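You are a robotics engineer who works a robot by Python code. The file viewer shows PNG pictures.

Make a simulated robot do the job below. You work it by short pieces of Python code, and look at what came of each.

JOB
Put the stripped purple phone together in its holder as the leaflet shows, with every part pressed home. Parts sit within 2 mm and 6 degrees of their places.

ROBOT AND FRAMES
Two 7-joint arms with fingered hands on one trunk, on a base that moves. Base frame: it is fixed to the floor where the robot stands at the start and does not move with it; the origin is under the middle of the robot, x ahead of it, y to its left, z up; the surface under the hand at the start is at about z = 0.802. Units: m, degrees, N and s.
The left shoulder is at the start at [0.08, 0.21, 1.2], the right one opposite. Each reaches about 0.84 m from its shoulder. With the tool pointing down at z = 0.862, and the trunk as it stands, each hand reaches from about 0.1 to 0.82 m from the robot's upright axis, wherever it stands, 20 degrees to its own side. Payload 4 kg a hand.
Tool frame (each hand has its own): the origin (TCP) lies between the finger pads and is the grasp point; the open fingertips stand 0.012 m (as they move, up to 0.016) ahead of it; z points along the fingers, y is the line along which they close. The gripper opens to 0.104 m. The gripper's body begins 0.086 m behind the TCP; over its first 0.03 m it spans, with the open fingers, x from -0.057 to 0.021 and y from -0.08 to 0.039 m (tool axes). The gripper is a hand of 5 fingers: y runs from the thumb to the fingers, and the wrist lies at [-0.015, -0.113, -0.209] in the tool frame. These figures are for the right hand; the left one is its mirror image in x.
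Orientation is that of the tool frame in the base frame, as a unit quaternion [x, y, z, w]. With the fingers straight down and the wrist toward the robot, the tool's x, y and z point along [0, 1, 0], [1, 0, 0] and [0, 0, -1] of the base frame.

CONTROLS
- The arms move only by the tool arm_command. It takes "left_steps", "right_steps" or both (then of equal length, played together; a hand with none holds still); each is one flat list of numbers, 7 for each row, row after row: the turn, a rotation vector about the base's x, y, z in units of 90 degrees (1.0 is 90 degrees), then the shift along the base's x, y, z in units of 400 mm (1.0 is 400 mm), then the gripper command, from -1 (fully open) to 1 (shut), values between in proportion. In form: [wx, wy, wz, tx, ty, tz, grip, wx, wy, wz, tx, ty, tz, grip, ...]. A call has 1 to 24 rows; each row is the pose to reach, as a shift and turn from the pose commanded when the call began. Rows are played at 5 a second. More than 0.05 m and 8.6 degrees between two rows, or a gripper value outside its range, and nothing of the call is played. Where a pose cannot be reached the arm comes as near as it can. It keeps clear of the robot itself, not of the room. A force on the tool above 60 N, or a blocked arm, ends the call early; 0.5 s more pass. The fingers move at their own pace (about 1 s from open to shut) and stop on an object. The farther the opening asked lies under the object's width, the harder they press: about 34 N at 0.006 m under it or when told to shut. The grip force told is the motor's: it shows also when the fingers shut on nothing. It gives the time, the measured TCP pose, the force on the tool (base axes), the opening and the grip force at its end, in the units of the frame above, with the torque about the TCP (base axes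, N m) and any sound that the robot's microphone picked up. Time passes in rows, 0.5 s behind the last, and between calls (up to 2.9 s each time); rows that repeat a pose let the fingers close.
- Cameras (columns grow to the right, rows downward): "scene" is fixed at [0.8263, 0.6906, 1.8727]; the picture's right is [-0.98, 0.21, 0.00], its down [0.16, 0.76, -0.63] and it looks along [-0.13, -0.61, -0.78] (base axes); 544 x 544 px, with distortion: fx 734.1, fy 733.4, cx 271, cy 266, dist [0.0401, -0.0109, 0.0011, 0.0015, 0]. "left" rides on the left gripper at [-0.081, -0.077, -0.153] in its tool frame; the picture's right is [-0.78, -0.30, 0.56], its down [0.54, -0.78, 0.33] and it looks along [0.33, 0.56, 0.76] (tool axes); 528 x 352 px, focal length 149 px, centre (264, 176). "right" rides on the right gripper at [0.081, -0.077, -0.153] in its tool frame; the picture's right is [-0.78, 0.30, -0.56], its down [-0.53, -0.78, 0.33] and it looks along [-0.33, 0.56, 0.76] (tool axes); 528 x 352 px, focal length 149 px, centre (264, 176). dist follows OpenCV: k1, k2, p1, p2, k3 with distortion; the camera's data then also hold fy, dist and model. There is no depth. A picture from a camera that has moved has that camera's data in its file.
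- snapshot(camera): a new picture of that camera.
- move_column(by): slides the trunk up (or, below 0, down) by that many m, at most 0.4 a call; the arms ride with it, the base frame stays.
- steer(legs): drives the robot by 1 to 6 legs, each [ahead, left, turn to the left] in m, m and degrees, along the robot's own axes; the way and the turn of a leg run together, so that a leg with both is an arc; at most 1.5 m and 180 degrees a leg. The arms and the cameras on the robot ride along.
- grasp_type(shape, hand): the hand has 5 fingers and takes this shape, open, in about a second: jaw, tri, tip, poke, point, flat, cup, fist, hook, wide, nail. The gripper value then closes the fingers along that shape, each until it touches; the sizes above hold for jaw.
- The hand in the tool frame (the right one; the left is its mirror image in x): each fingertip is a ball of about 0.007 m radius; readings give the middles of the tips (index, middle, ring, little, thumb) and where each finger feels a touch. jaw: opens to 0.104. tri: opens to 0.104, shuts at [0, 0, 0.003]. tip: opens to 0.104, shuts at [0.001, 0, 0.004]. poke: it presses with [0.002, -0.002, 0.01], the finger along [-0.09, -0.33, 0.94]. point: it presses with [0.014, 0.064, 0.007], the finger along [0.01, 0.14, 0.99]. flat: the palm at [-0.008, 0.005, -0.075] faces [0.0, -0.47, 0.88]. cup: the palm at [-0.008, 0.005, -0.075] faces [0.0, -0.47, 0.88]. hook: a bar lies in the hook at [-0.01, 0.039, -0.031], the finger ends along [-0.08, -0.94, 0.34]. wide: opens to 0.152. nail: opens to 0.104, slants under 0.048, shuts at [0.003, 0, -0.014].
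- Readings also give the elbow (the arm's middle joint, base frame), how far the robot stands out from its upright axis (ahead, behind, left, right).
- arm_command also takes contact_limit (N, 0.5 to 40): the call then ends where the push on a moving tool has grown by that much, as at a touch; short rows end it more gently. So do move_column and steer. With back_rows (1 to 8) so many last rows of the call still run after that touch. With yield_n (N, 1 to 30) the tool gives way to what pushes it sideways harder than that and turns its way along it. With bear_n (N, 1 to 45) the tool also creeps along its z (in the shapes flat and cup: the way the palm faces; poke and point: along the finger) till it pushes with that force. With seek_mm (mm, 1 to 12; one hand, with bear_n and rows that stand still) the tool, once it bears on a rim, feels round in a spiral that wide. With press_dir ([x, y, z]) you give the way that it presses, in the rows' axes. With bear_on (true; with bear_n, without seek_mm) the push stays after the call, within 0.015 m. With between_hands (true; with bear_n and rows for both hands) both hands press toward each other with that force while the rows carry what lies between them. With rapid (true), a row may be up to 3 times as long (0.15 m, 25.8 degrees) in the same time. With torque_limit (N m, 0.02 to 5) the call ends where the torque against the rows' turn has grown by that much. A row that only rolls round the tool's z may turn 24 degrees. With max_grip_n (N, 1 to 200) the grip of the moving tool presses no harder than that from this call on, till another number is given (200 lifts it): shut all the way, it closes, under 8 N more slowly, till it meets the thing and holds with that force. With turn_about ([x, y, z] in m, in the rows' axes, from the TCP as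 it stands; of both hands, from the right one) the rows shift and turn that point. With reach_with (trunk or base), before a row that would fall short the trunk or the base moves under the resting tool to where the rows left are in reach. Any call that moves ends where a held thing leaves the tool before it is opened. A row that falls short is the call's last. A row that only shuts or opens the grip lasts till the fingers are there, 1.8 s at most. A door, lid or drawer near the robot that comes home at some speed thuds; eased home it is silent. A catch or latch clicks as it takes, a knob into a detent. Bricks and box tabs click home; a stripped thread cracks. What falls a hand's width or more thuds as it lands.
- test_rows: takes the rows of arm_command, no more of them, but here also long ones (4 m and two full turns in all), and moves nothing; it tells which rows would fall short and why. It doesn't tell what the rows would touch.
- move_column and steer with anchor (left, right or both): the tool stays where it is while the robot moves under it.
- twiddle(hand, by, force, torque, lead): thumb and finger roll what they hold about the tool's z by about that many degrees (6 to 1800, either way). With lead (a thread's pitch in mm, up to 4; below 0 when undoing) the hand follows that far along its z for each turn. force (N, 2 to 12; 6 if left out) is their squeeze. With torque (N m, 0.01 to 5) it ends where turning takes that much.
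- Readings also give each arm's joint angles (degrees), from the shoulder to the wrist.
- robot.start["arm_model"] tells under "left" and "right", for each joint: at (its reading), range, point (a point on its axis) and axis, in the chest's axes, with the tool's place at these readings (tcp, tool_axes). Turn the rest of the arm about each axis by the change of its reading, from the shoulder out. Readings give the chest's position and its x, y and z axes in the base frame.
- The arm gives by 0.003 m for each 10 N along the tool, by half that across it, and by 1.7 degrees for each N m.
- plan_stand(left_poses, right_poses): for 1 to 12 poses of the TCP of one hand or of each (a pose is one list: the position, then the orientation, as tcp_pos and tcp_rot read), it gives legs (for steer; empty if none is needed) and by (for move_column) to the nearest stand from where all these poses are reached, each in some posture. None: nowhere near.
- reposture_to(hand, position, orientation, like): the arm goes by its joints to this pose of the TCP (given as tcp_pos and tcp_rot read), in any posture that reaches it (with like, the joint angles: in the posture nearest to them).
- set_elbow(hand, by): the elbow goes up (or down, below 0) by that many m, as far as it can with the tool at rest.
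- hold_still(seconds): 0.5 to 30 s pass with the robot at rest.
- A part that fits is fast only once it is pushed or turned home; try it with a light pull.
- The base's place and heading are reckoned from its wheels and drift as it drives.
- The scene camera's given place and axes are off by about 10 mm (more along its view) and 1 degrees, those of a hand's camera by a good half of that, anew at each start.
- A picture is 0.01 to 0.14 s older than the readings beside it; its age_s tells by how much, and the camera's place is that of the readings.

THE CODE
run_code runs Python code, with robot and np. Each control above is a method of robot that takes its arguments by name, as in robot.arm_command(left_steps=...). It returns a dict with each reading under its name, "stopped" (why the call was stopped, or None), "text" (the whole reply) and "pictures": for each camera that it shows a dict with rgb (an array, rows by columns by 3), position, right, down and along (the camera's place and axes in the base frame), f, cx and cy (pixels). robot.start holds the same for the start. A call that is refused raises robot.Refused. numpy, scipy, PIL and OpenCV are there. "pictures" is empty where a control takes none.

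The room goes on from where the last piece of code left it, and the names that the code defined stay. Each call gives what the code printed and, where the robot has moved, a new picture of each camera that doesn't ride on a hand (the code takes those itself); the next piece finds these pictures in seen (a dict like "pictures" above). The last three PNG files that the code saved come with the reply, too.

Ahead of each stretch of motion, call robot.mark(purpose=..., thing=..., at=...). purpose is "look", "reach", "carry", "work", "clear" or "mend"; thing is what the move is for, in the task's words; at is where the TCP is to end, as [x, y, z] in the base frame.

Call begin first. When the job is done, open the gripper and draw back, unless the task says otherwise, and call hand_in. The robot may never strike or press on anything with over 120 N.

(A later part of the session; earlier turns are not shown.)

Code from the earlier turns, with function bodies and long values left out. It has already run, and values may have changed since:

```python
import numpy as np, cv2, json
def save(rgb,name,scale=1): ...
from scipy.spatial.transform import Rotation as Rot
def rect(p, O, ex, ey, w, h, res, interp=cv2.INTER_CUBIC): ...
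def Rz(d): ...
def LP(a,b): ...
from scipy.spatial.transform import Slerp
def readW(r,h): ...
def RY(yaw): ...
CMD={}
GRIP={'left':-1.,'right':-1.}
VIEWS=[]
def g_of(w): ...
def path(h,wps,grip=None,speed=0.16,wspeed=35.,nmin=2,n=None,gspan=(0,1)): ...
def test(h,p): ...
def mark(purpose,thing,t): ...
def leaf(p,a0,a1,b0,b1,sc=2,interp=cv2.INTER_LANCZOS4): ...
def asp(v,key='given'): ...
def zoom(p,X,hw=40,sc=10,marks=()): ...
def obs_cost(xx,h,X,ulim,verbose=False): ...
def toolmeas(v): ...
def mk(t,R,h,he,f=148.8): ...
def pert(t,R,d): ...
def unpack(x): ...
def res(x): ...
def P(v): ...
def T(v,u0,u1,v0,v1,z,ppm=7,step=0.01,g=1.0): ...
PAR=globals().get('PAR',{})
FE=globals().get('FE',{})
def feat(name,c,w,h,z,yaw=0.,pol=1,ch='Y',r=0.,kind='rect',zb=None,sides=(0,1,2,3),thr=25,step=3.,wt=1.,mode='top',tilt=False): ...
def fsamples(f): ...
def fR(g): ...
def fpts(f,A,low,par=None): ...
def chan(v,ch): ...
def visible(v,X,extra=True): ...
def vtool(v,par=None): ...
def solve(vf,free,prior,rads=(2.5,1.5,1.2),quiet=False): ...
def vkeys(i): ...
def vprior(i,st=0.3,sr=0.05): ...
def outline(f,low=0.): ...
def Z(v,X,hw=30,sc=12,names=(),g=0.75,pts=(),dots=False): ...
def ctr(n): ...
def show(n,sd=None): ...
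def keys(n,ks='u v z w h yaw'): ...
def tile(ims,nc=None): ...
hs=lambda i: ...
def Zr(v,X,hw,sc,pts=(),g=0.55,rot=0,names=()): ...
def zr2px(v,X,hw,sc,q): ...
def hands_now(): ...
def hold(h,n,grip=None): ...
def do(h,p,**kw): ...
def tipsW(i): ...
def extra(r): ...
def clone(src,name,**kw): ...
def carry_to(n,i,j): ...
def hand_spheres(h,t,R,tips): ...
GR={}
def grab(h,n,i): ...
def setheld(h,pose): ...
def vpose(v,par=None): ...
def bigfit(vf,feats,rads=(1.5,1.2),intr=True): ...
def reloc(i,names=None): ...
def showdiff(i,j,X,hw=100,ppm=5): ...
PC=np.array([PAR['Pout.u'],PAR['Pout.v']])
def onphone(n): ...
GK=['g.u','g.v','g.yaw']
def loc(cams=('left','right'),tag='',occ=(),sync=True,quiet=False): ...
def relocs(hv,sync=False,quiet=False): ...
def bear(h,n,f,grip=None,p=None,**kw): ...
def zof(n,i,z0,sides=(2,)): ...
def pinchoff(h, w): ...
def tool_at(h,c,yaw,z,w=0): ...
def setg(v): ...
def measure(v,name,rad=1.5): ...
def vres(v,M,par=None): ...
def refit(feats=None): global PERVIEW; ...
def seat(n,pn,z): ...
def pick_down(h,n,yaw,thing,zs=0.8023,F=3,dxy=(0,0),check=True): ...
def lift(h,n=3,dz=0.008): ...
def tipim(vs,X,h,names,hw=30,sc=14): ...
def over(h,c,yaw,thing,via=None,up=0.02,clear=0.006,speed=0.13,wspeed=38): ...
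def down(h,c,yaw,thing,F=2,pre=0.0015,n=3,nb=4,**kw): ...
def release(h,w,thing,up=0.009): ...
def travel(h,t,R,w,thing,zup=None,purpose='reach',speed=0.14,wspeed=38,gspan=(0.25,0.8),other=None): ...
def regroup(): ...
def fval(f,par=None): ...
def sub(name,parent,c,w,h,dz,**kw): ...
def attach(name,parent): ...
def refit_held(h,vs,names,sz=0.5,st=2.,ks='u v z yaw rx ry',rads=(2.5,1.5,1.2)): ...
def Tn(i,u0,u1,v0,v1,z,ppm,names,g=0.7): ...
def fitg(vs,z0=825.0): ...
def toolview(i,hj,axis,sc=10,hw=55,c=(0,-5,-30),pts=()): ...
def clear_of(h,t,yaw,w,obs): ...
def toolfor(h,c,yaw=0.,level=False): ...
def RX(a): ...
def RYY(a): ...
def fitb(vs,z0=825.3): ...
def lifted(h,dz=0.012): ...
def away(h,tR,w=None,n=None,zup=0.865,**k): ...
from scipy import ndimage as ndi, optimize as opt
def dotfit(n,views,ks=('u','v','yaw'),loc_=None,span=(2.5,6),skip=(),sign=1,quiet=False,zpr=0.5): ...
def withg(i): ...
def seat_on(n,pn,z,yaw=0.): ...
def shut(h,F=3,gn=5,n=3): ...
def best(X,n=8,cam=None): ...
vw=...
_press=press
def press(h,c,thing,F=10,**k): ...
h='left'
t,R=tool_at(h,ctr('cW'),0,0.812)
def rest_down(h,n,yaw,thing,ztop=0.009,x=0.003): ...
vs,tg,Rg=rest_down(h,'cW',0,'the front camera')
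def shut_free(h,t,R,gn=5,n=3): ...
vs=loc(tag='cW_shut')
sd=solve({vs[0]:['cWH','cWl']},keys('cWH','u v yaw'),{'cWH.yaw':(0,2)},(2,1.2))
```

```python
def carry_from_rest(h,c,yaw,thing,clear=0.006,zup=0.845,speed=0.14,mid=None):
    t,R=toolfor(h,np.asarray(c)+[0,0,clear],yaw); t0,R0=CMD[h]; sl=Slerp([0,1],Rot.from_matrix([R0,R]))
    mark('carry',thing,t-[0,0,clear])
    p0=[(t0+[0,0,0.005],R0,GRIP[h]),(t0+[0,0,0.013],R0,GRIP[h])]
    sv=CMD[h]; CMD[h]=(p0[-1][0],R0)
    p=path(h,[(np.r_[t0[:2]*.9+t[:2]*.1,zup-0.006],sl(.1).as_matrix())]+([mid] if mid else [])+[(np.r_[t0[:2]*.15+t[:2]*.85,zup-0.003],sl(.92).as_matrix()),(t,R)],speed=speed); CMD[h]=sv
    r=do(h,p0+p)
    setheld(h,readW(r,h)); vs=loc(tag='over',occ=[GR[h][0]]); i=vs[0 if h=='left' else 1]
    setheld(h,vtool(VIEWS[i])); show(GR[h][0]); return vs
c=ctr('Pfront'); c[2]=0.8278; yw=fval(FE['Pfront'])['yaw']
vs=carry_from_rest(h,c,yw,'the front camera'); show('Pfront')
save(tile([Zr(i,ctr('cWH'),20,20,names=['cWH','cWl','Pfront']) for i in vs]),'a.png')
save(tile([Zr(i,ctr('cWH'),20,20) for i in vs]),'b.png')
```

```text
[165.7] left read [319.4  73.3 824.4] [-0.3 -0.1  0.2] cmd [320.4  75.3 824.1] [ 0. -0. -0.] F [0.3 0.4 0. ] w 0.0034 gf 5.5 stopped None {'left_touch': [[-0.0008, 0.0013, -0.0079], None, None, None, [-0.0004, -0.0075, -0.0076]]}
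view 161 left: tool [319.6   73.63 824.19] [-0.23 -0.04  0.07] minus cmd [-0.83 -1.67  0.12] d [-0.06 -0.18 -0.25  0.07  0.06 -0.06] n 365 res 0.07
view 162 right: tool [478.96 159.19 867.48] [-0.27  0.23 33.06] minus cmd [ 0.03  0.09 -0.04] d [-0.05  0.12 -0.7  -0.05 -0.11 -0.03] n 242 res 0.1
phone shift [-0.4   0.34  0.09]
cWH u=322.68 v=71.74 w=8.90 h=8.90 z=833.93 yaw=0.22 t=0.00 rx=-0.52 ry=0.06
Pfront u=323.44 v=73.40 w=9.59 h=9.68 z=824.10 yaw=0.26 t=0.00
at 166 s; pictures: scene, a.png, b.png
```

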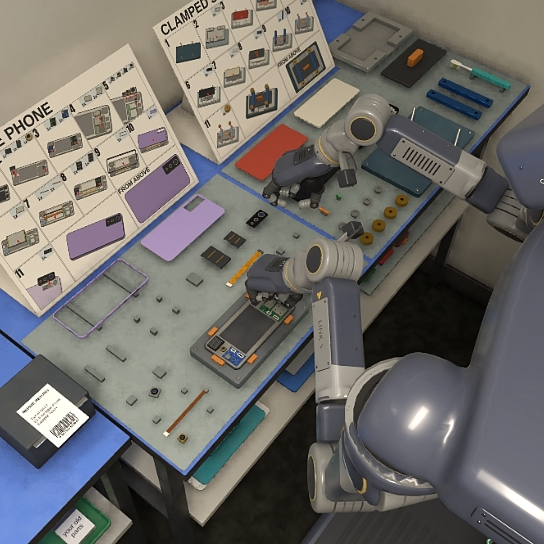

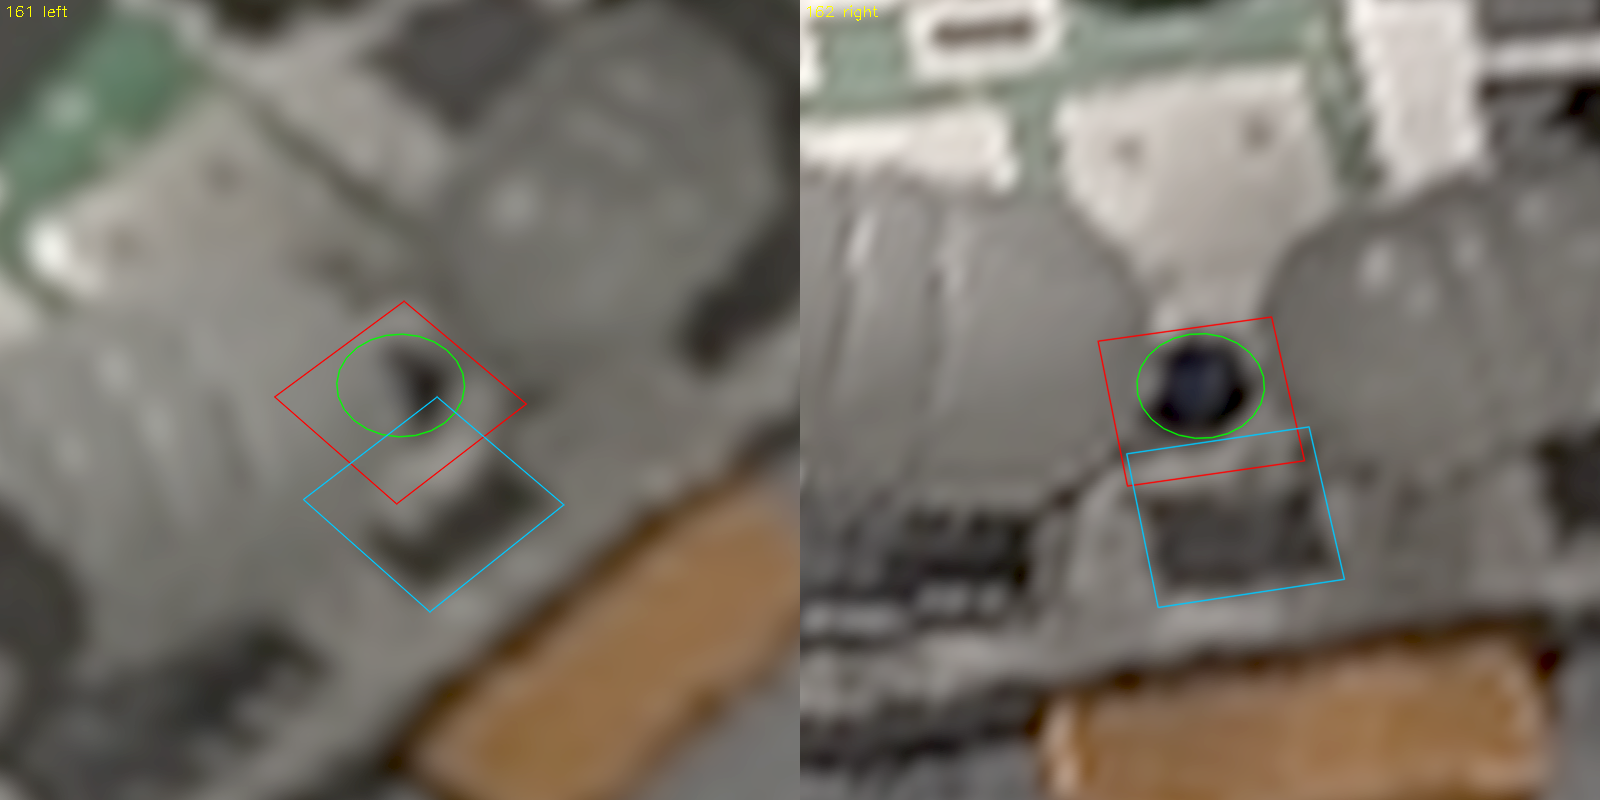

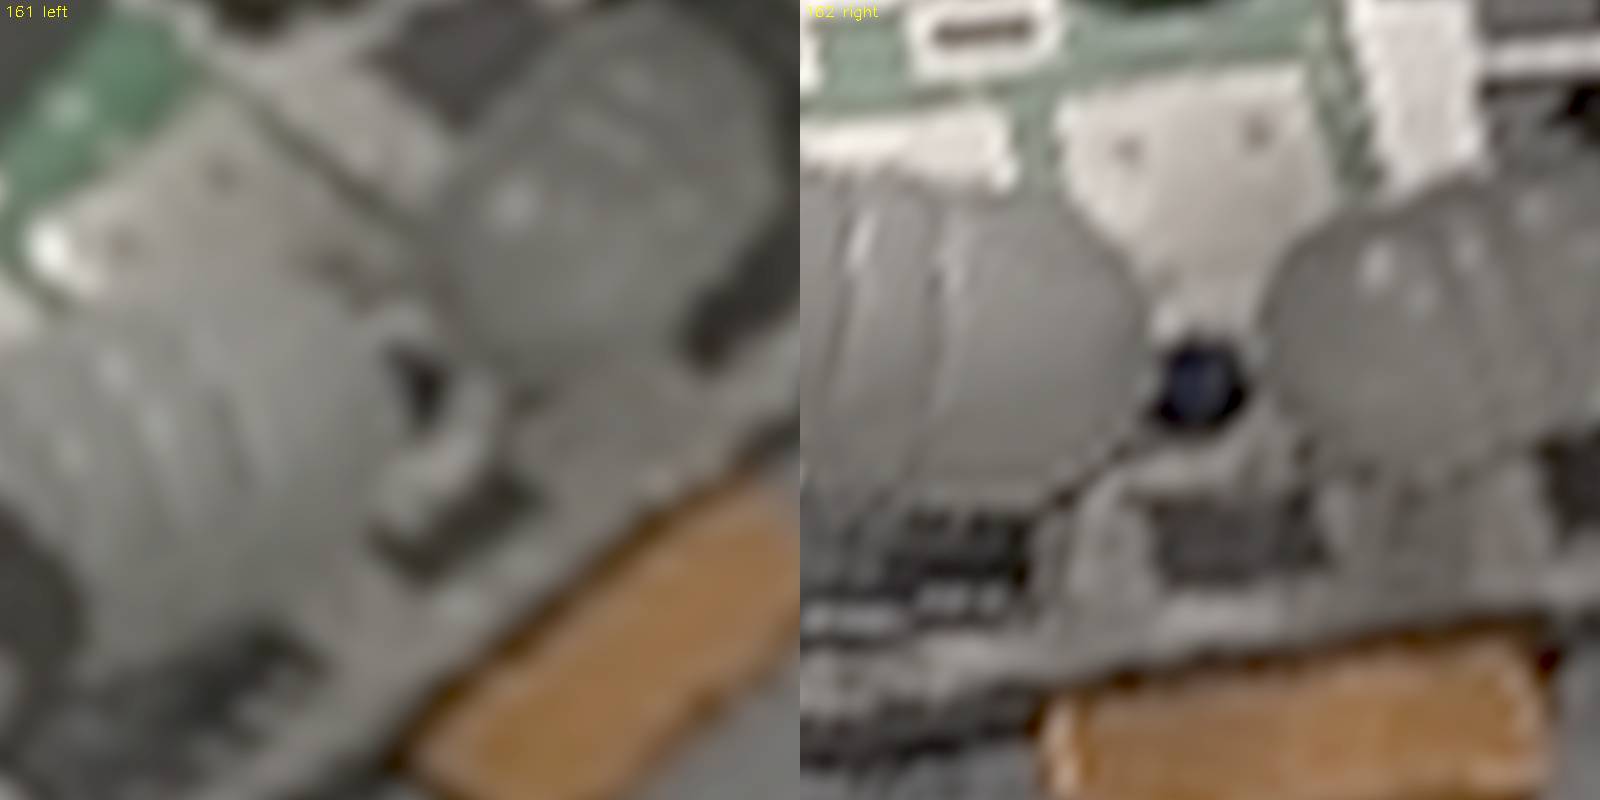

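```python
sd=solve({i:['cWl'] for i in vs},keys('cWH','u v z'),{'cWH.z':(PAR['cWH.z'],0.3)},(1.5,1.2)); show('cWH',sd); grab(h,'cWH',vs[0])
c=ctr('Pfront'); c[2]=0.8278
vs=down(h,c,yw,'the front camera',F=2)
sd=solve({i:['cWl'] for i in vs},keys('cWH','u v z'),{'cWH.z':(PAR['cWH.z'],0.3)},(1.5,1.2)); show('cWH',sd); show('Pfront')
save(tile([Zr(i,ctr('cWH'),20,20,names=['cWH','cWl','Pfront']) for i in vs]),'a.png')
```

```text
fit {161: (4, 0.18), 162: (6, 0.41)}
cWH u=322.78±0.28 v=71.30±0.29 w=8.90 h=8.90 z=833.92±0.29 yaw=0.22 t=0.00 rx=-0.52 ry=0.06
in hand [-3.19 -2.37 -9.71] yaw 0.15
[167.2] left read [320.4  75.8 817.9] [0.1 0.2 0. ] cmd [320.3  75.8 819.6] [ 0.  0. -0.] F [-0.8  0.   2.4] w 0.0035 gf 5.4 stopped None {'left_mean force': [-0.24, 0.52, 2.33], 'left_touch': [[-0.0002, 0.0022, -0.0076], None, None, None, [-0.0001, -0.0087, -0.0086]], 'right_mean force': [0.13, 0.27, -0.25]}
[-0.0045, 0.0073, -0.013] [-0.0023, -0.0123, -0.016]
view 163 left: tool [320.89  75.81 817.83] [0.17 0.24 0.05] minus cmd [0.64 0.04 0.63] d [ 0.37 -0.05 -0.04  0.1   0.03  0.01] n 338 res 0.08
view 164 right: tool [479.14 159.08 867.46] [-0.23  0.24 33.05] minus cmd [ 0.18 -0.11 -0.02] d [-0.04  0.04 -0.62 -0.01 -0.09 -0.04] n 204 res 0.08
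phone shift [-0.07  0.34  0.05]
cWH u=324.12 v=73.42 w=8.90 h=8.90 z=827.53 yaw=0.20 t=0.00 rx=-0.12 ry=0.33
to go [-0.68 -0.02  0.27]
fit {163: (4, 0.23), 164: (5, 0.13)}
cWH u=324.21±0.26 v=73.40±0.42 w=8.90 h=8.90 z=827.53±0.30 yaw=0.20 t=0.00 rx=-0.12 ry=0.33
Pfront u=323.77 v=73.34 w=9.59 h=9.68 z=824.10 yaw=0.21 t=0.00
at 167 s; pictures: scene, a.png
```

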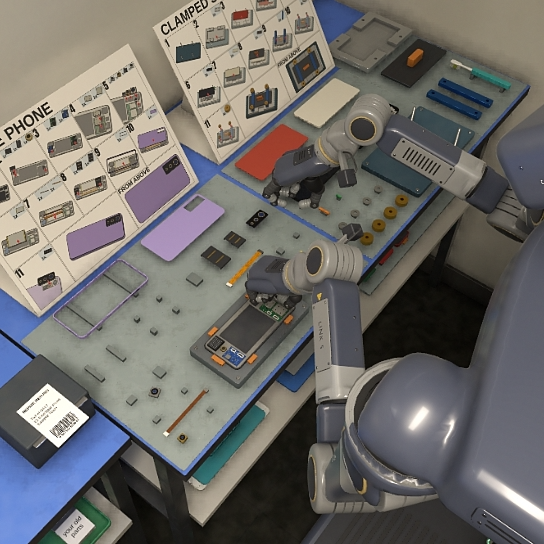

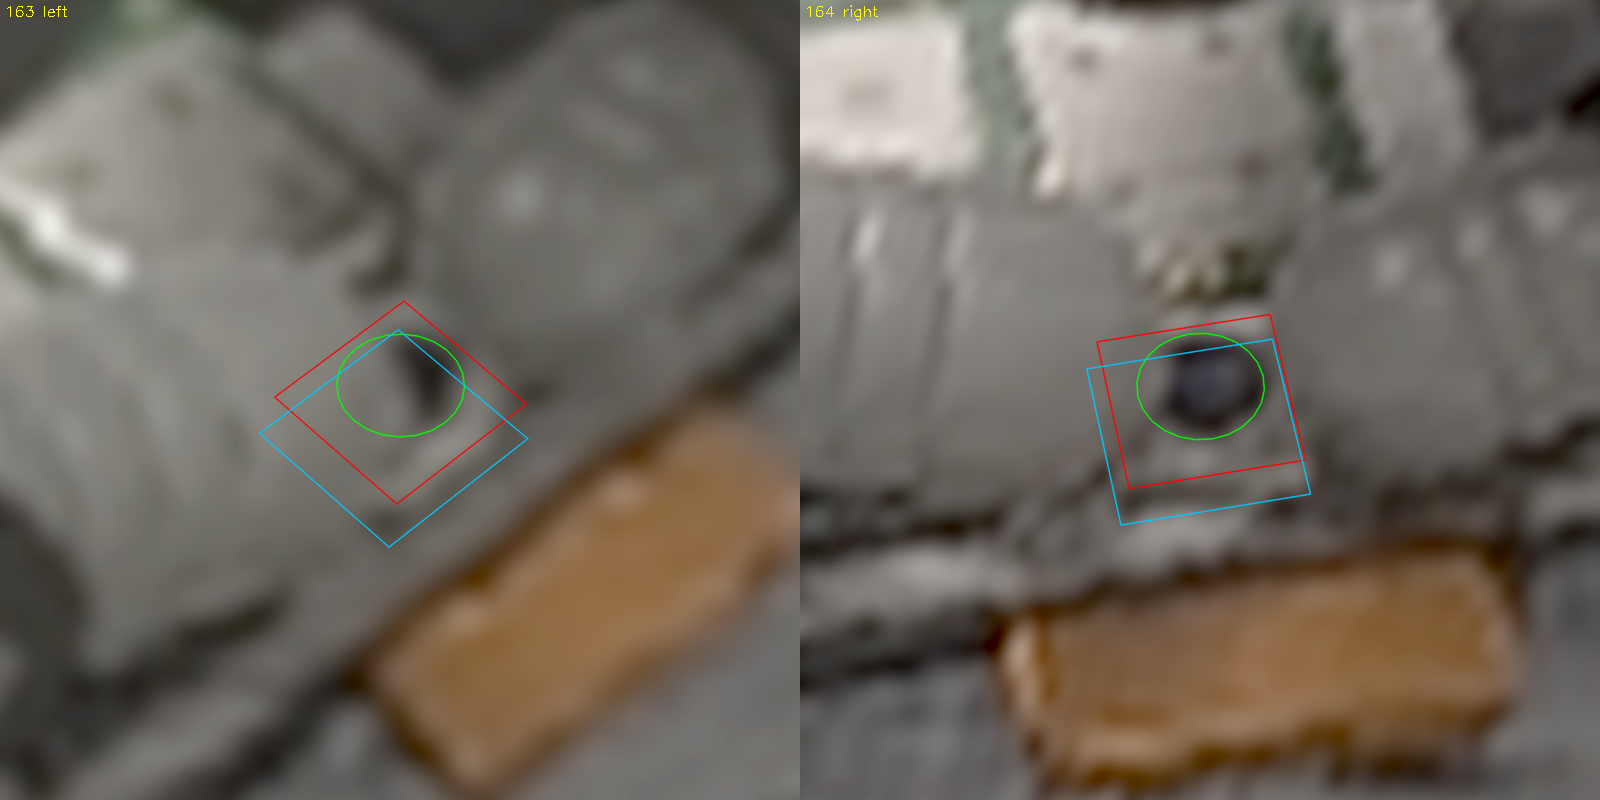

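```python
def release(h,w,thing,up=0.008,nudge=(0,0),dyaw=0):
    t=CMD[h][0]+[nudge[0]/1000,nudge[1]/1000,0]; R=Rz(dyaw)@CMD[h][1]; g=g_of(w); mark('clear',thing,t+[0,0,up])
    p0=[(t+[0,0,0.0003],R,GRIP[h])] if (np.abs(nudge).max()>0.15 or dyaw) else []
    r=do(h,p0+[(t+[0,0,0.0005],R,g),(t+[0,0,0.0008],R,g),(t+[0,0,up*0.5],R,g),(t+[0,0,up],R,g)])
    return loc(tag='released',occ=[GR[h][0]])
vs=release(h,0.016,'the front camera',nudge=(-0.4,-0.3))
PAR['cWH.z']=825.6; PAR['cWH.rx']=PAR['cWH.ry']=0.
sd=solve({i:['cWl'] for i in vs},keys('cWH','u v z'),{'cWH.z':(825.6,1.5)},(2,1.5,1.2)); show('cWH',sd); show('Pfront')
save(tile([Zr(i,ctr('cWH'),20,20,names=['cWH','cWl','Pfront']) for i in vs]),'a.png')
save(tile([Zr(i,ctr('cWH'),20,20) for i in vs]),'b.png')
```

```text
[169.3] left read [318.4  76.2 823. ] [0.1 0.3 0. ] cmd [320.5  75.5 825.2] [0.2 0.2 0. ] F [0.5 1.3 0.5] w 0.0191 gf 0.0 stopped None {}
view 165 left: tool [319.58  75.57 824.41] [0.15 0.29 0.05] minus cmd [-0.92  0.06 -0.79] d [ 0.37 -0.12  0.14  0.04 -0.02  0.01] n 364 res 0.08
view 166 right: tool [479.12 159.16 867.58] [-0.23  0.21 33.06] minus cmd [ 0.16 -0.03  0.1 ] d [-0.09  0.07 -0.6  -0.01 -0.11 -0.03] n 223 res 0.08
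phone shift [-0.23  0.18 -0.05]
fit {165: (10, 0.13), 166: (13, 0.13)}
cWH u=322.83±0.46 v=73.02±0.20 w=8.90 h=8.90 z=826.17±0.69 yaw=0.20 t=0.00
Pfront u=323.61 v=73.05 w=9.59 h=9.68 z=824.10 yaw=0.11 t=0.00
at 169 s; pictures: scene, a.png, b.png
```

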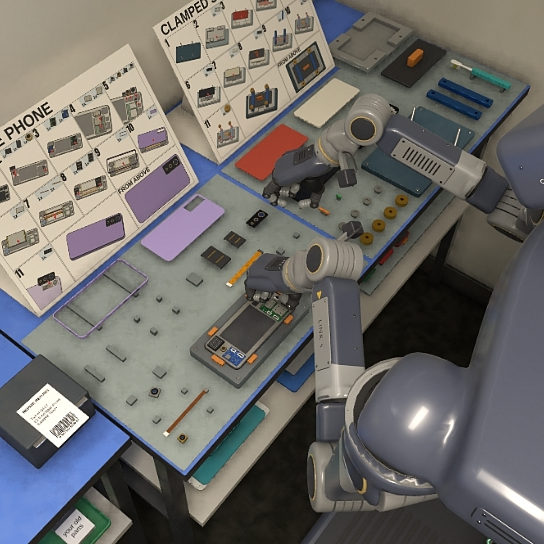

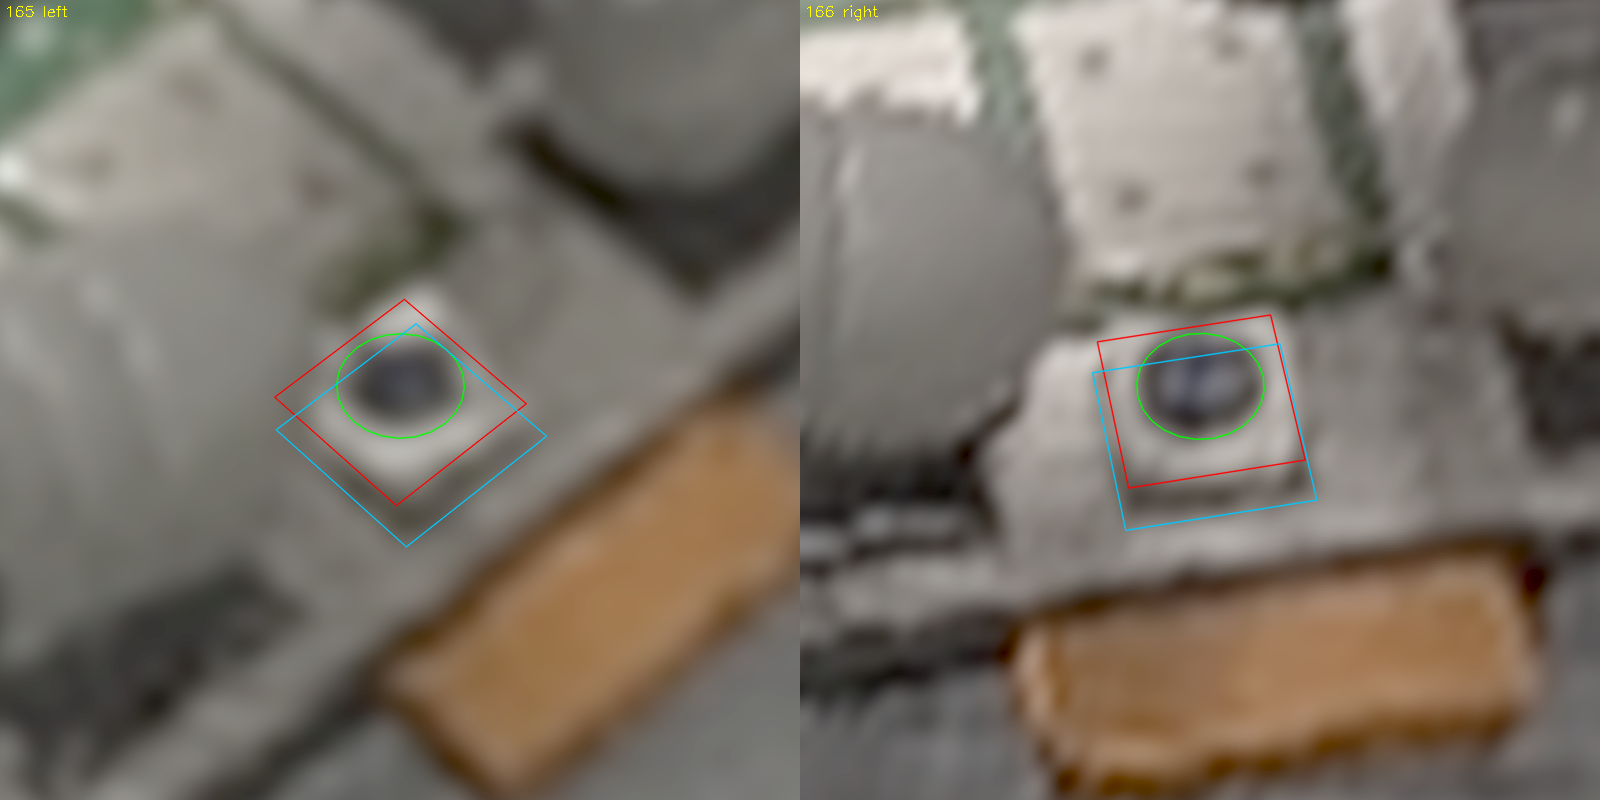

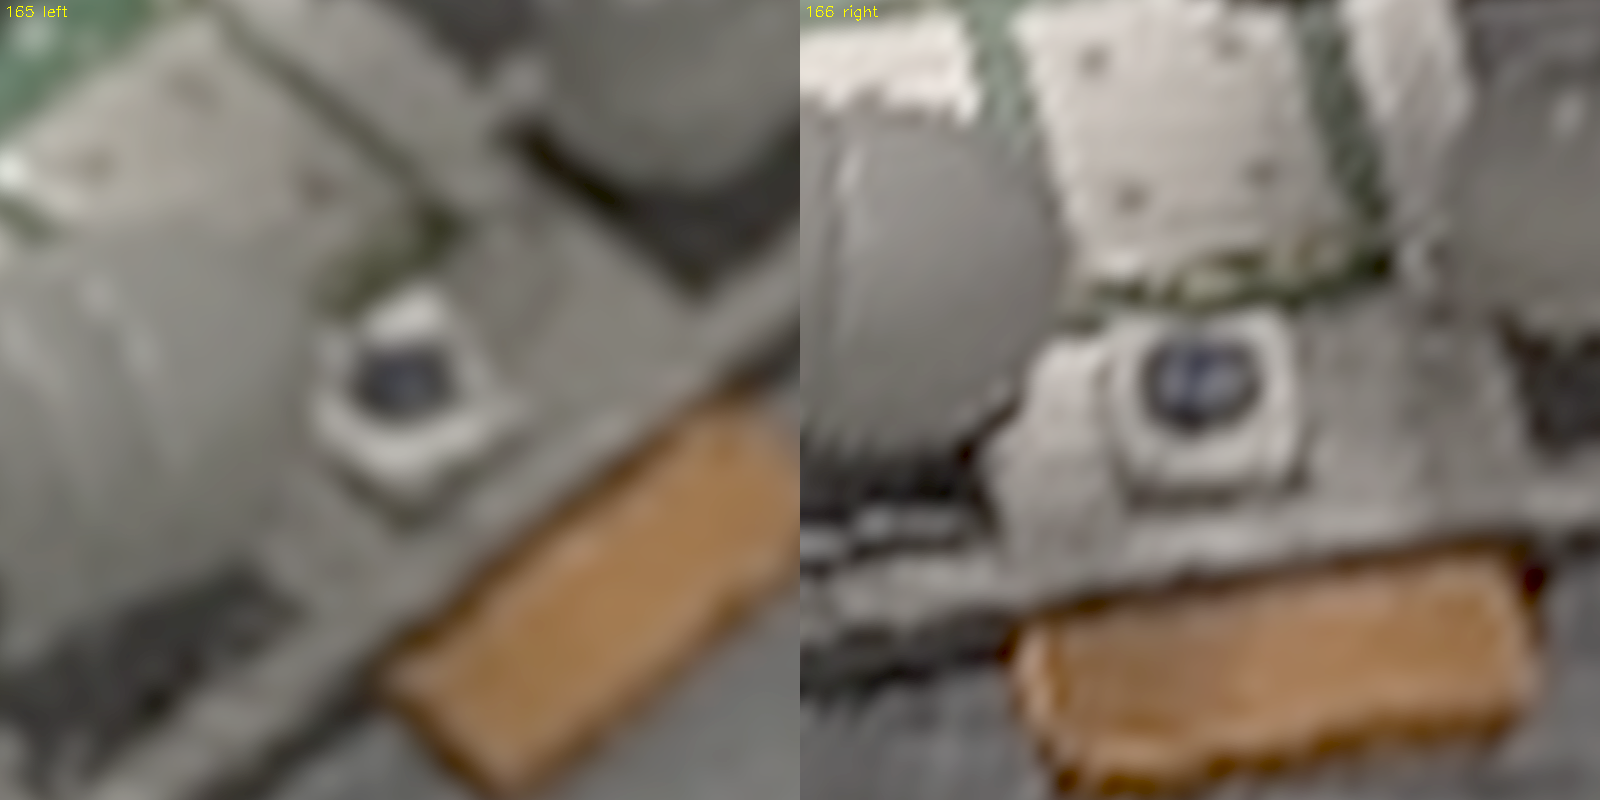

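```python
c=ctr('Pfront'); c[2]=0.828; c[0]-=0.0003
r=press(h,c,'the front camera',12,oy=0.004)
vs=loc(tag='pressed',occ=['cWH'],sync=False)
save(tile([Zr(i,ctr('cWH'),20,20,names=['Pfront']) for i in vs]),'a.png')
```

```text
[170.4] left read [319.6  69.4 824.8] [0.1 0.3 0. ] cmd [319.8  69.  823.7] [0.1 0.3 0.1] F [-0.1  0.2  0.6] w 0.0002 gf 0.1 stopped None {}
[171.9] left read [319.9  71.3 818.6] [0.6 0.  0. ] cmd [319.8  69.  823.7] [0.1 0.3 0.1] F [-0.7  1.3 10.2] w 0.0002 gf 4.5 stopped None {'left_mean force': [1.02, -0.59, 7.6], 'left_touch': [[-0.0031, 0.0005, -0.0099], None, None, None, None], 'right_mean force': [0.35, 0.05, -0.04], 'heard': 'snap'}
view 167 left: tool [320.36  71.15 818.47] [ 0.69 -0.15  0.1 ] minus cmd [0.54 2.11 7.53] d [ 0.3  -0.17  0.23  0.05 -0.09  0.07] n 338 res 0.08
view 168 right: tool [478.99 158.94 867.49] [-0.26  0.23 33.04] minus cmd [-0.13 -0.22 -0.09] d [-0.07  0.1  -0.65 -0.04 -0.1  -0.04] n 219 res 0.09
phone shift [-0.01  0.01 -0.11]
at 172 s; pictures: scene, a.png
```

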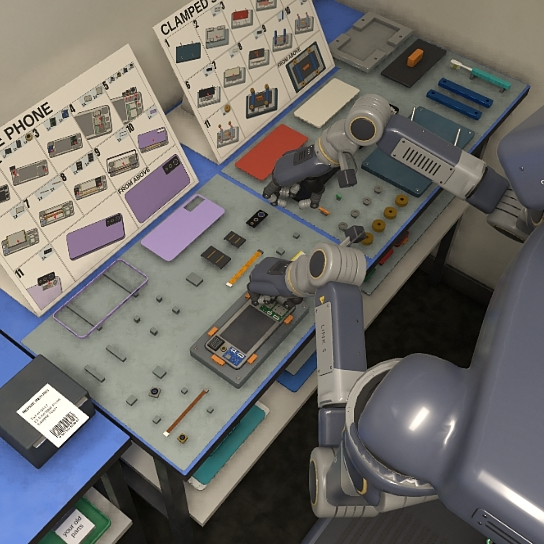

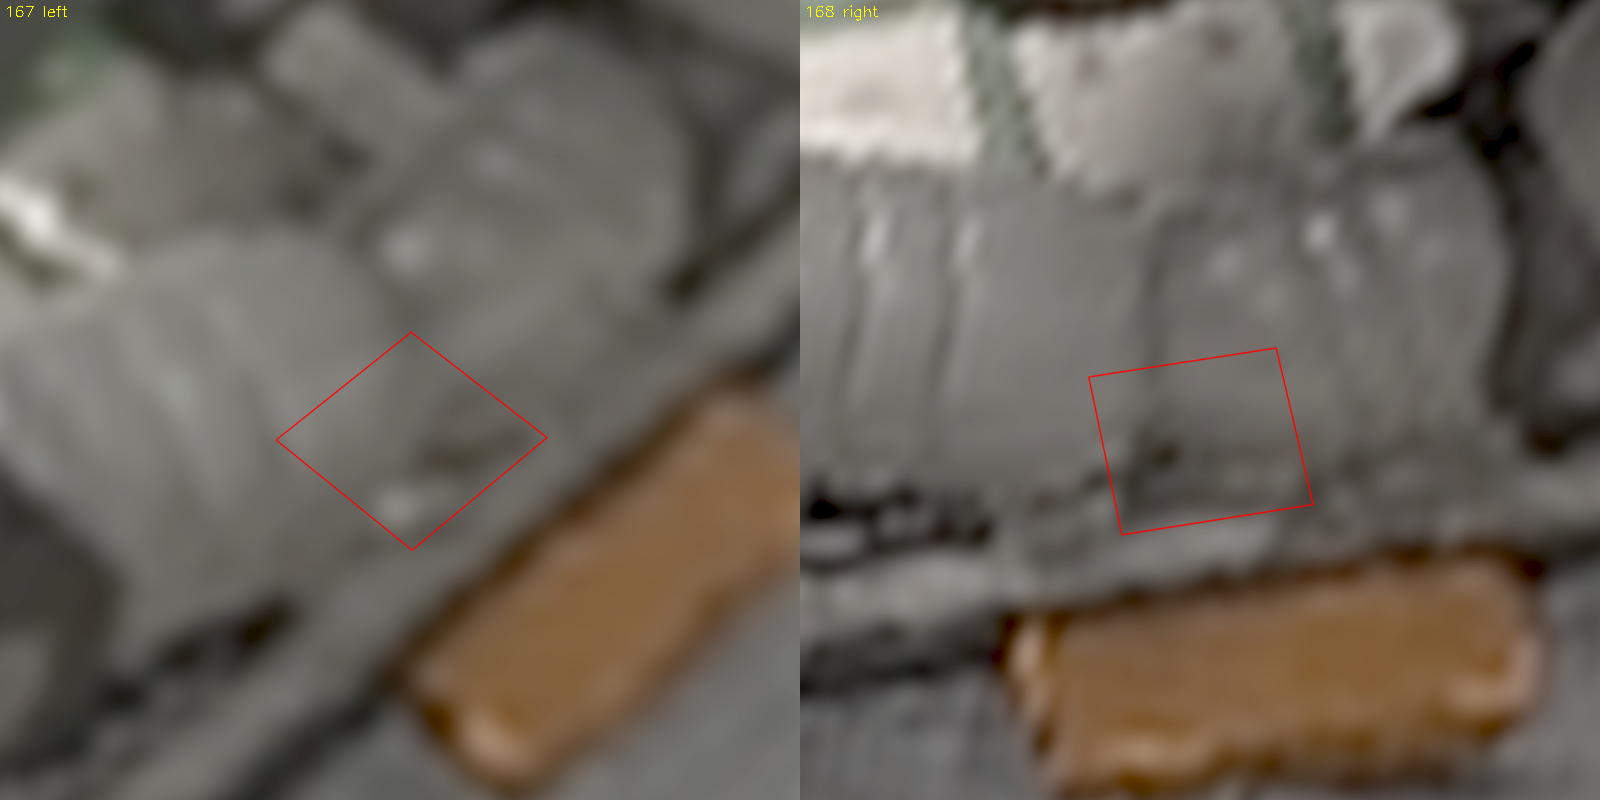

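```python
seat_on('cWH','Pfront',825.2); attach('cWl','cWH')
g_now=[PAR[k] for k in GK]
ims=[]
for i in (106,123,124,21,76,141):
    withg(i); ims.append(Zr(i,ctr('spkH')+[0,-0.004,0],22,14,names=['Pspk'] ,g=0.5))
save(tile(ims,3),'a.png')
ims=[]
for i in (106,124,131,140,156,162):
    withg(i); ims.append(Zr(i,ctr('earH'),16,19,names=['Pear'],g=0.5))
save(tile(ims,3),'b.png')
PAR.update(dict(zip(GK,g_now)))
```

```text
at 172 s; pictures: a.png, b.png
```

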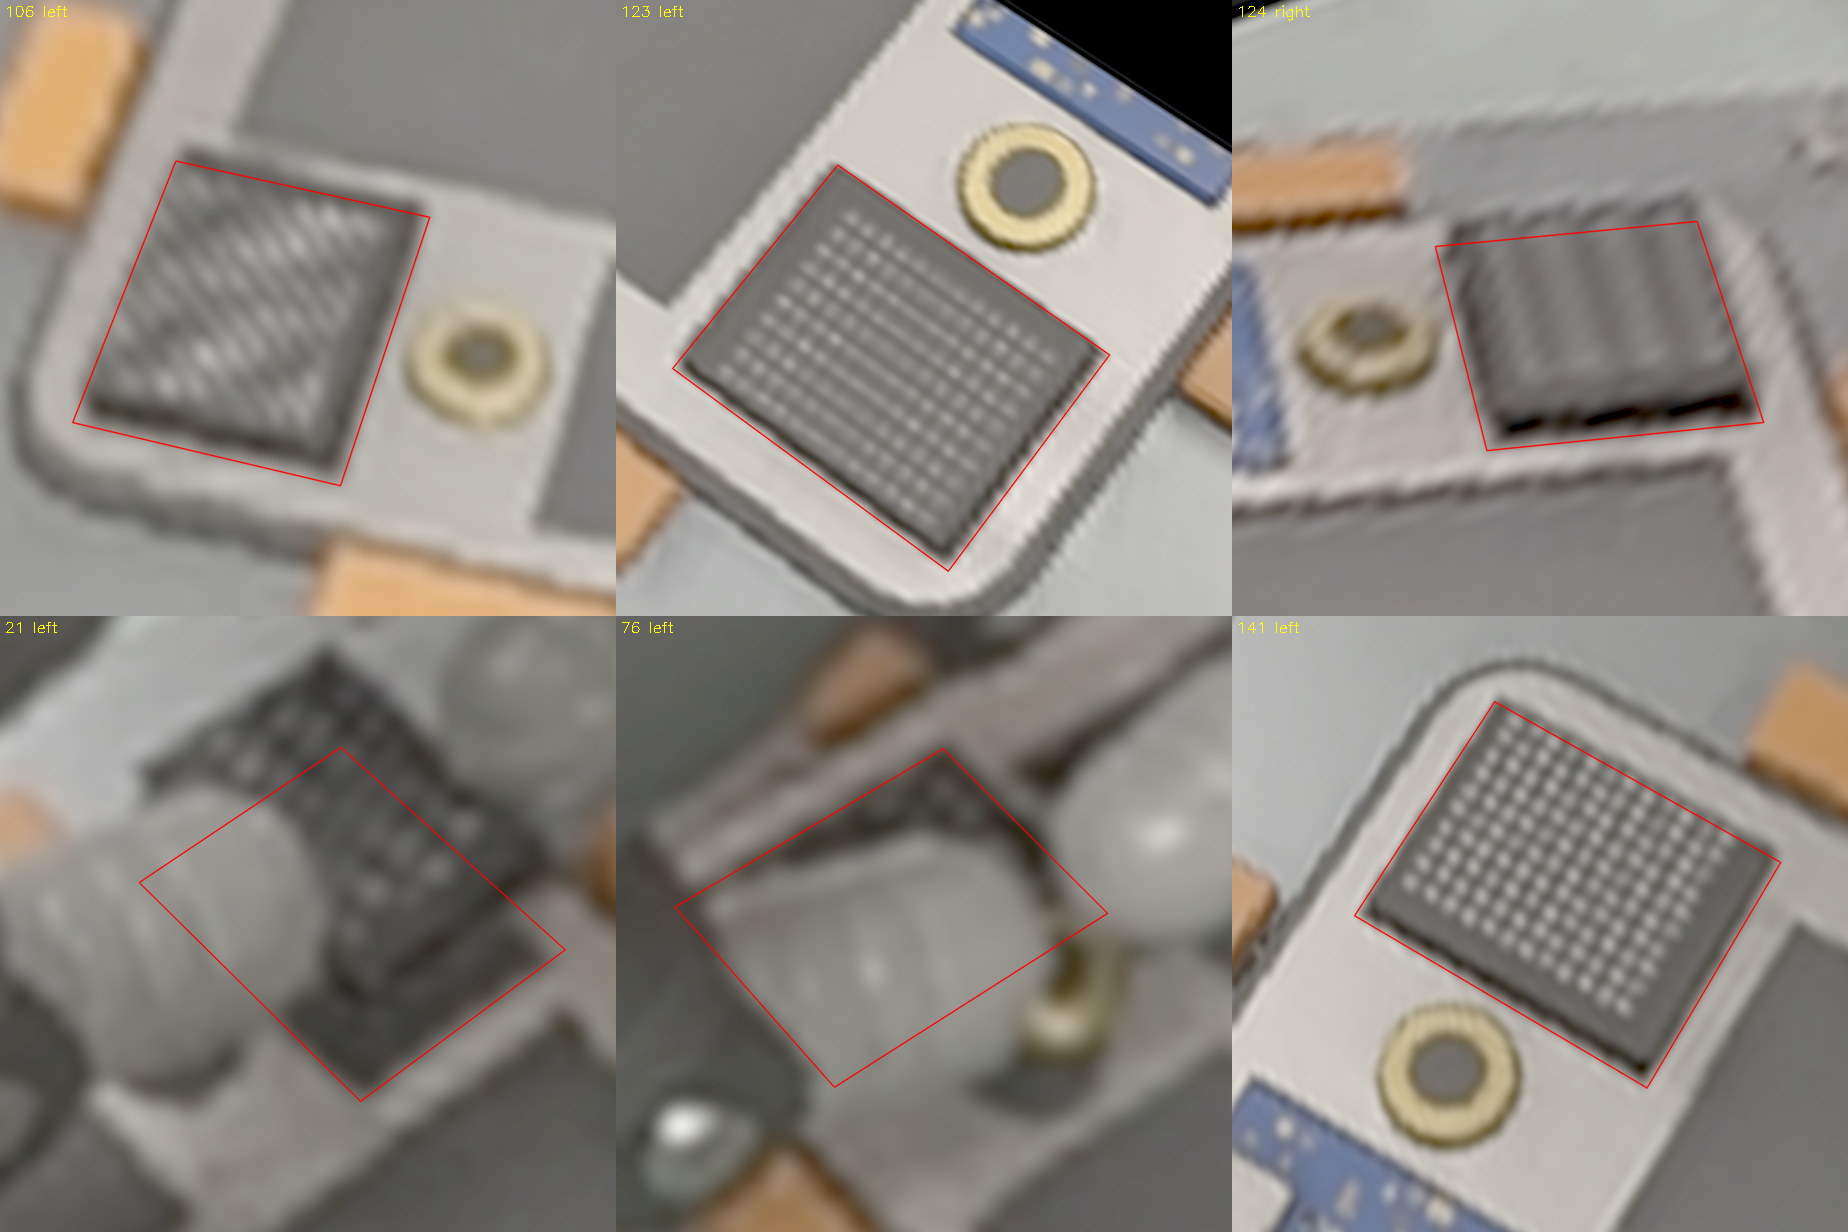

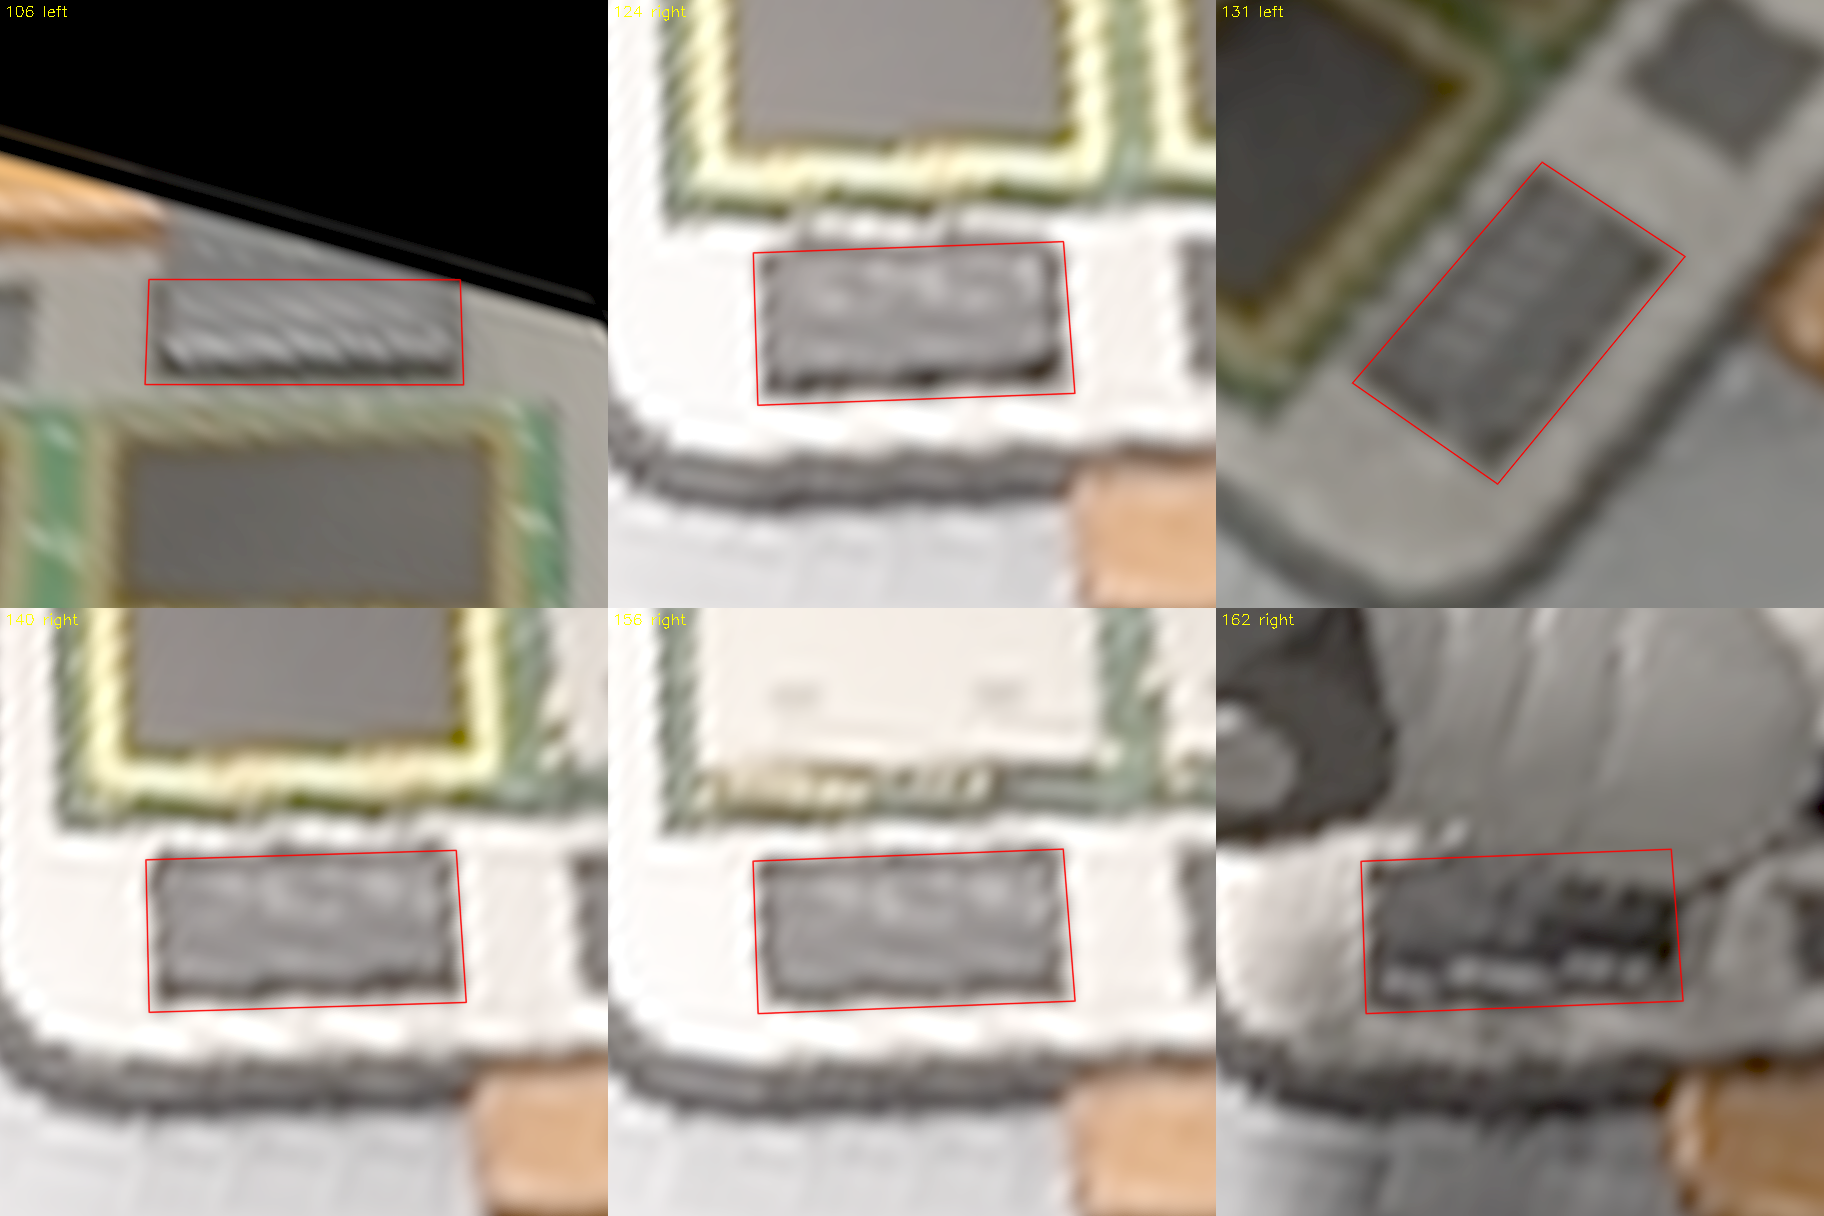

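```python
def sweep(ids,c,w,h,zs,yaw=0,ppm=4,useg=True,hp=2.0):
    out=[]
    for z in zs:
        ims=[]
        for i in ids:
            g=np.array(VIEWS[i].get('g',[0,0,0])) if useg else np.zeros(3)
            a=np.radians(g[2]); d=np.array(c[:2])-PC; cc=np.array(PC)+g[:2]+np.array([np.cos(a)*d[0]-np.sin(a)*d[1],np.sin(a)*d[0]+np.cos(a)*d[1]])
            R=Rz(yaw+g[2]); O=(np.r_[cc,z]+R@[-w/2,h/2,0])/1000
            im=rect(P(VIEWS[i]),O,R@[1,0,0],R@[0,-1,0],w/1000,h/1000,0.001/ppm,cv2.INTER_CUBIC).astype(float)@[.3,.59,.11]
            im=ndi.gaussian_filter(im,ppm*0.35); im=im-ndi.gaussian_filter(im,ppm*hp); ims.append((im-im.mean())/im.std())
        out.append(np.mean([(a*b).mean() for k,a in enumerate(ims) for b in ims[k+1:]]))
    out=np.array(out); k=out.argmax(); return round(float(zs[k]),2),round(float(out[k]),2)
zs=np.arange(823,829,0.1)
loc0=lambda n:(PAR[FE[n]['k']['u']],PAR[FE[n]['k']['v']])
for ids in ([123,141],[125,139],[129,145],[123,106],[141,106],[141,124],[123,124]):
    print(ids,'spk',sweep(ids,loc0('Pspk'),22,17,zs),'mot',sweep(ids,loc0('Pmot'),7,7,zs),'blue',sweep(ids,np.add(loc0('Pblue'),(0,13)),20,3,zs))
zs=np.arange(802,809,0.1)
for ids in ([7,10],[13,14],[15,16],[13,15],[4,7],[5,7],[0,7]): print(ids,'spk on mat',sweep(ids,(235.25,242.4) if ids[0]>12 else (235,215),27,22,zs,4,useg=False))
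print(PAR['mat.z'])
zs=np.arange(810,817,0.1)
for ids in ([52,68],[60,68],[52,60],[21,68],[21,52],[7,68]): print(ids,'mot on rest',sweep(ids,(94.2,86.2),7,7,zs,useg=False))
```

```text
[123, 141] spk (827.4, 0.79) mot (826.2, 0.99) blue (824.7, 0.97)
code117:10: RuntimeWarning: invalid value encountered in divide
  im=ndi.gaussian_filter(im,ppm*0.35); im=im-ndi.gaussian_filter(im,ppm*hp); ims.append((im-im.mean())/im.std())
[125, 139] spk (827.4, 0.7) mot (826.3, 0.98) blue (823.0, nan)
[129, 145] spk (827.4, 0.77) mot (826.2, 0.99) blue (825.0, 0.95)
[123, 106] spk (826.5, 0.44) mot (825.7, 0.92) blue (823.0, 0.62)
[141, 106] spk (827.1, 0.39) mot (826.3, 0.9) blue (827.1, 0.12)
[141, 124] spk (824.3, 0.4) mot (826.1, 0.96) blue (824.9, 0.67)
[123, 124] spk (826.9, 0.39) mot (826.2, 0.95) blue (824.7, 0.62)
[7, 10] spk on mat (802.7, -0.01)
[13, 14] spk on mat (805.5, 0.64)
[15, 16] spk on mat (806.5, 0.64)
[13, 15] spk on mat (807.0, 0.6)
[4, 7] spk on mat (803.8, 0.73)
[5, 7] spk on mat (803.9, 0.81)
[0, 7] spk on mat (804.7, 0.76)
801.3787992445979
[52, 68] mot on rest (813.0, 0.92)
[60, 68] mot on rest (813.1, 0.92)
[52, 60] mot on rest (813.2, 0.99)
[21, 68] mot on rest (814.0, 0.3)
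[21, 52] mot on rest (814.0, 0.39)
[7, 68] mot on rest (813.1, 0.89)
at 172 s; pictures: none, as the robot has not moved
```

```python
def bestleaf(a,b,n=10): return best(LP(a,b),n)
for k,(a,b) in {'2':(500,280),'3':(820,280),'5':(1460,280),'6':(180,640),'7':(500,640),'8':(820,640),'9':(1140,640),'10':(1460,640)}.items(): print(k,bestleaf(a,b,14))
save(tile([leaf(P(VIEWS[i]),340,660,100,450,1.9) for i in (123,125,129,6,7,13)],3),'a.png')
```

```text
2 [(0.75, 6), (0.51, 108), (0.51, 33), (0.51, 12), (0.51, 9), (0.51, 3), (0.51, 0), (0.43, 17), (0.43, 15), (0.41, 127), (0.41, 125), (0.35, 13), (0.35, 10), (0.3, 123)]
3 [(0.48, 108), (0.48, 33), (0.48, 12), (0.48, 9), (0.48, 3), (0.48, 0), (0.37, 125), (0.36, 127), (0.32, 58), (0.32, 56), (0.31, 4), (0.28, 54), (0.28, 5), (0.27, 123)]
5 [(0.44, 108), (0.44, 33), (0.44, 12), (0.44, 9), (0.44, 3), (0.44, 0), (0.39, 4), (0.26, 143), (0.26, 141), (0.23, 86), (0.23, 84), (0.23, 5), (0.21, 139), (0.2, 129)]
6 [(0.56, 6), (0.53, 108), (0.53, 33), (0.53, 12), (0.53, 9), (0.53, 3), (0.53, 0), (0.5, 88), (0.37, 60), (0.35, 5), (0.32, 52), (0.31, 129), (0.31, 74), (0.31, 58)]
7 [(0.86, 6), (0.5, 108), (0.5, 33), (0.5, 12), (0.5, 9), (0.5, 3), (0.5, 0), (0.35, 88), (0.34, 145), (0.33, 82), (0.33, 76), (0.32, 139), (0.31, 80), (0.31, 5)]
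8 [(1.61, 6), (0.48, 108), (0.48, 33), (0.48, 12), (0.48, 9), (0.48, 3), (0.48, 0), (0.37, 102), (0.36, 100), (0.36, 19), (0.35, 13), (0.34, 7), (0.32, 4), (0.29, 17)]
9 [(0.46, 108), (0.46, 33), (0.46, 19), (0.46, 12), (0.46, 9), (0.46, 3), (0.46, 0), (0.41, 7), (0.35, 4), (0.28, 151), (0.28, 102), (0.28, 98), (0.28, 96), (0.28, 94)]
10 [(0.49, 114), (0.47, 107), (0.44, 112), (0.44, 110), (0.44, 108), (0.44, 33), (0.44, 12), (0.44, 9), (0.44, 3), (0.44, 0), (0.39, 4), (0.24, 168), (0.24, 166), (0.24, 164)]
at 172 s; pictures: a.png
```

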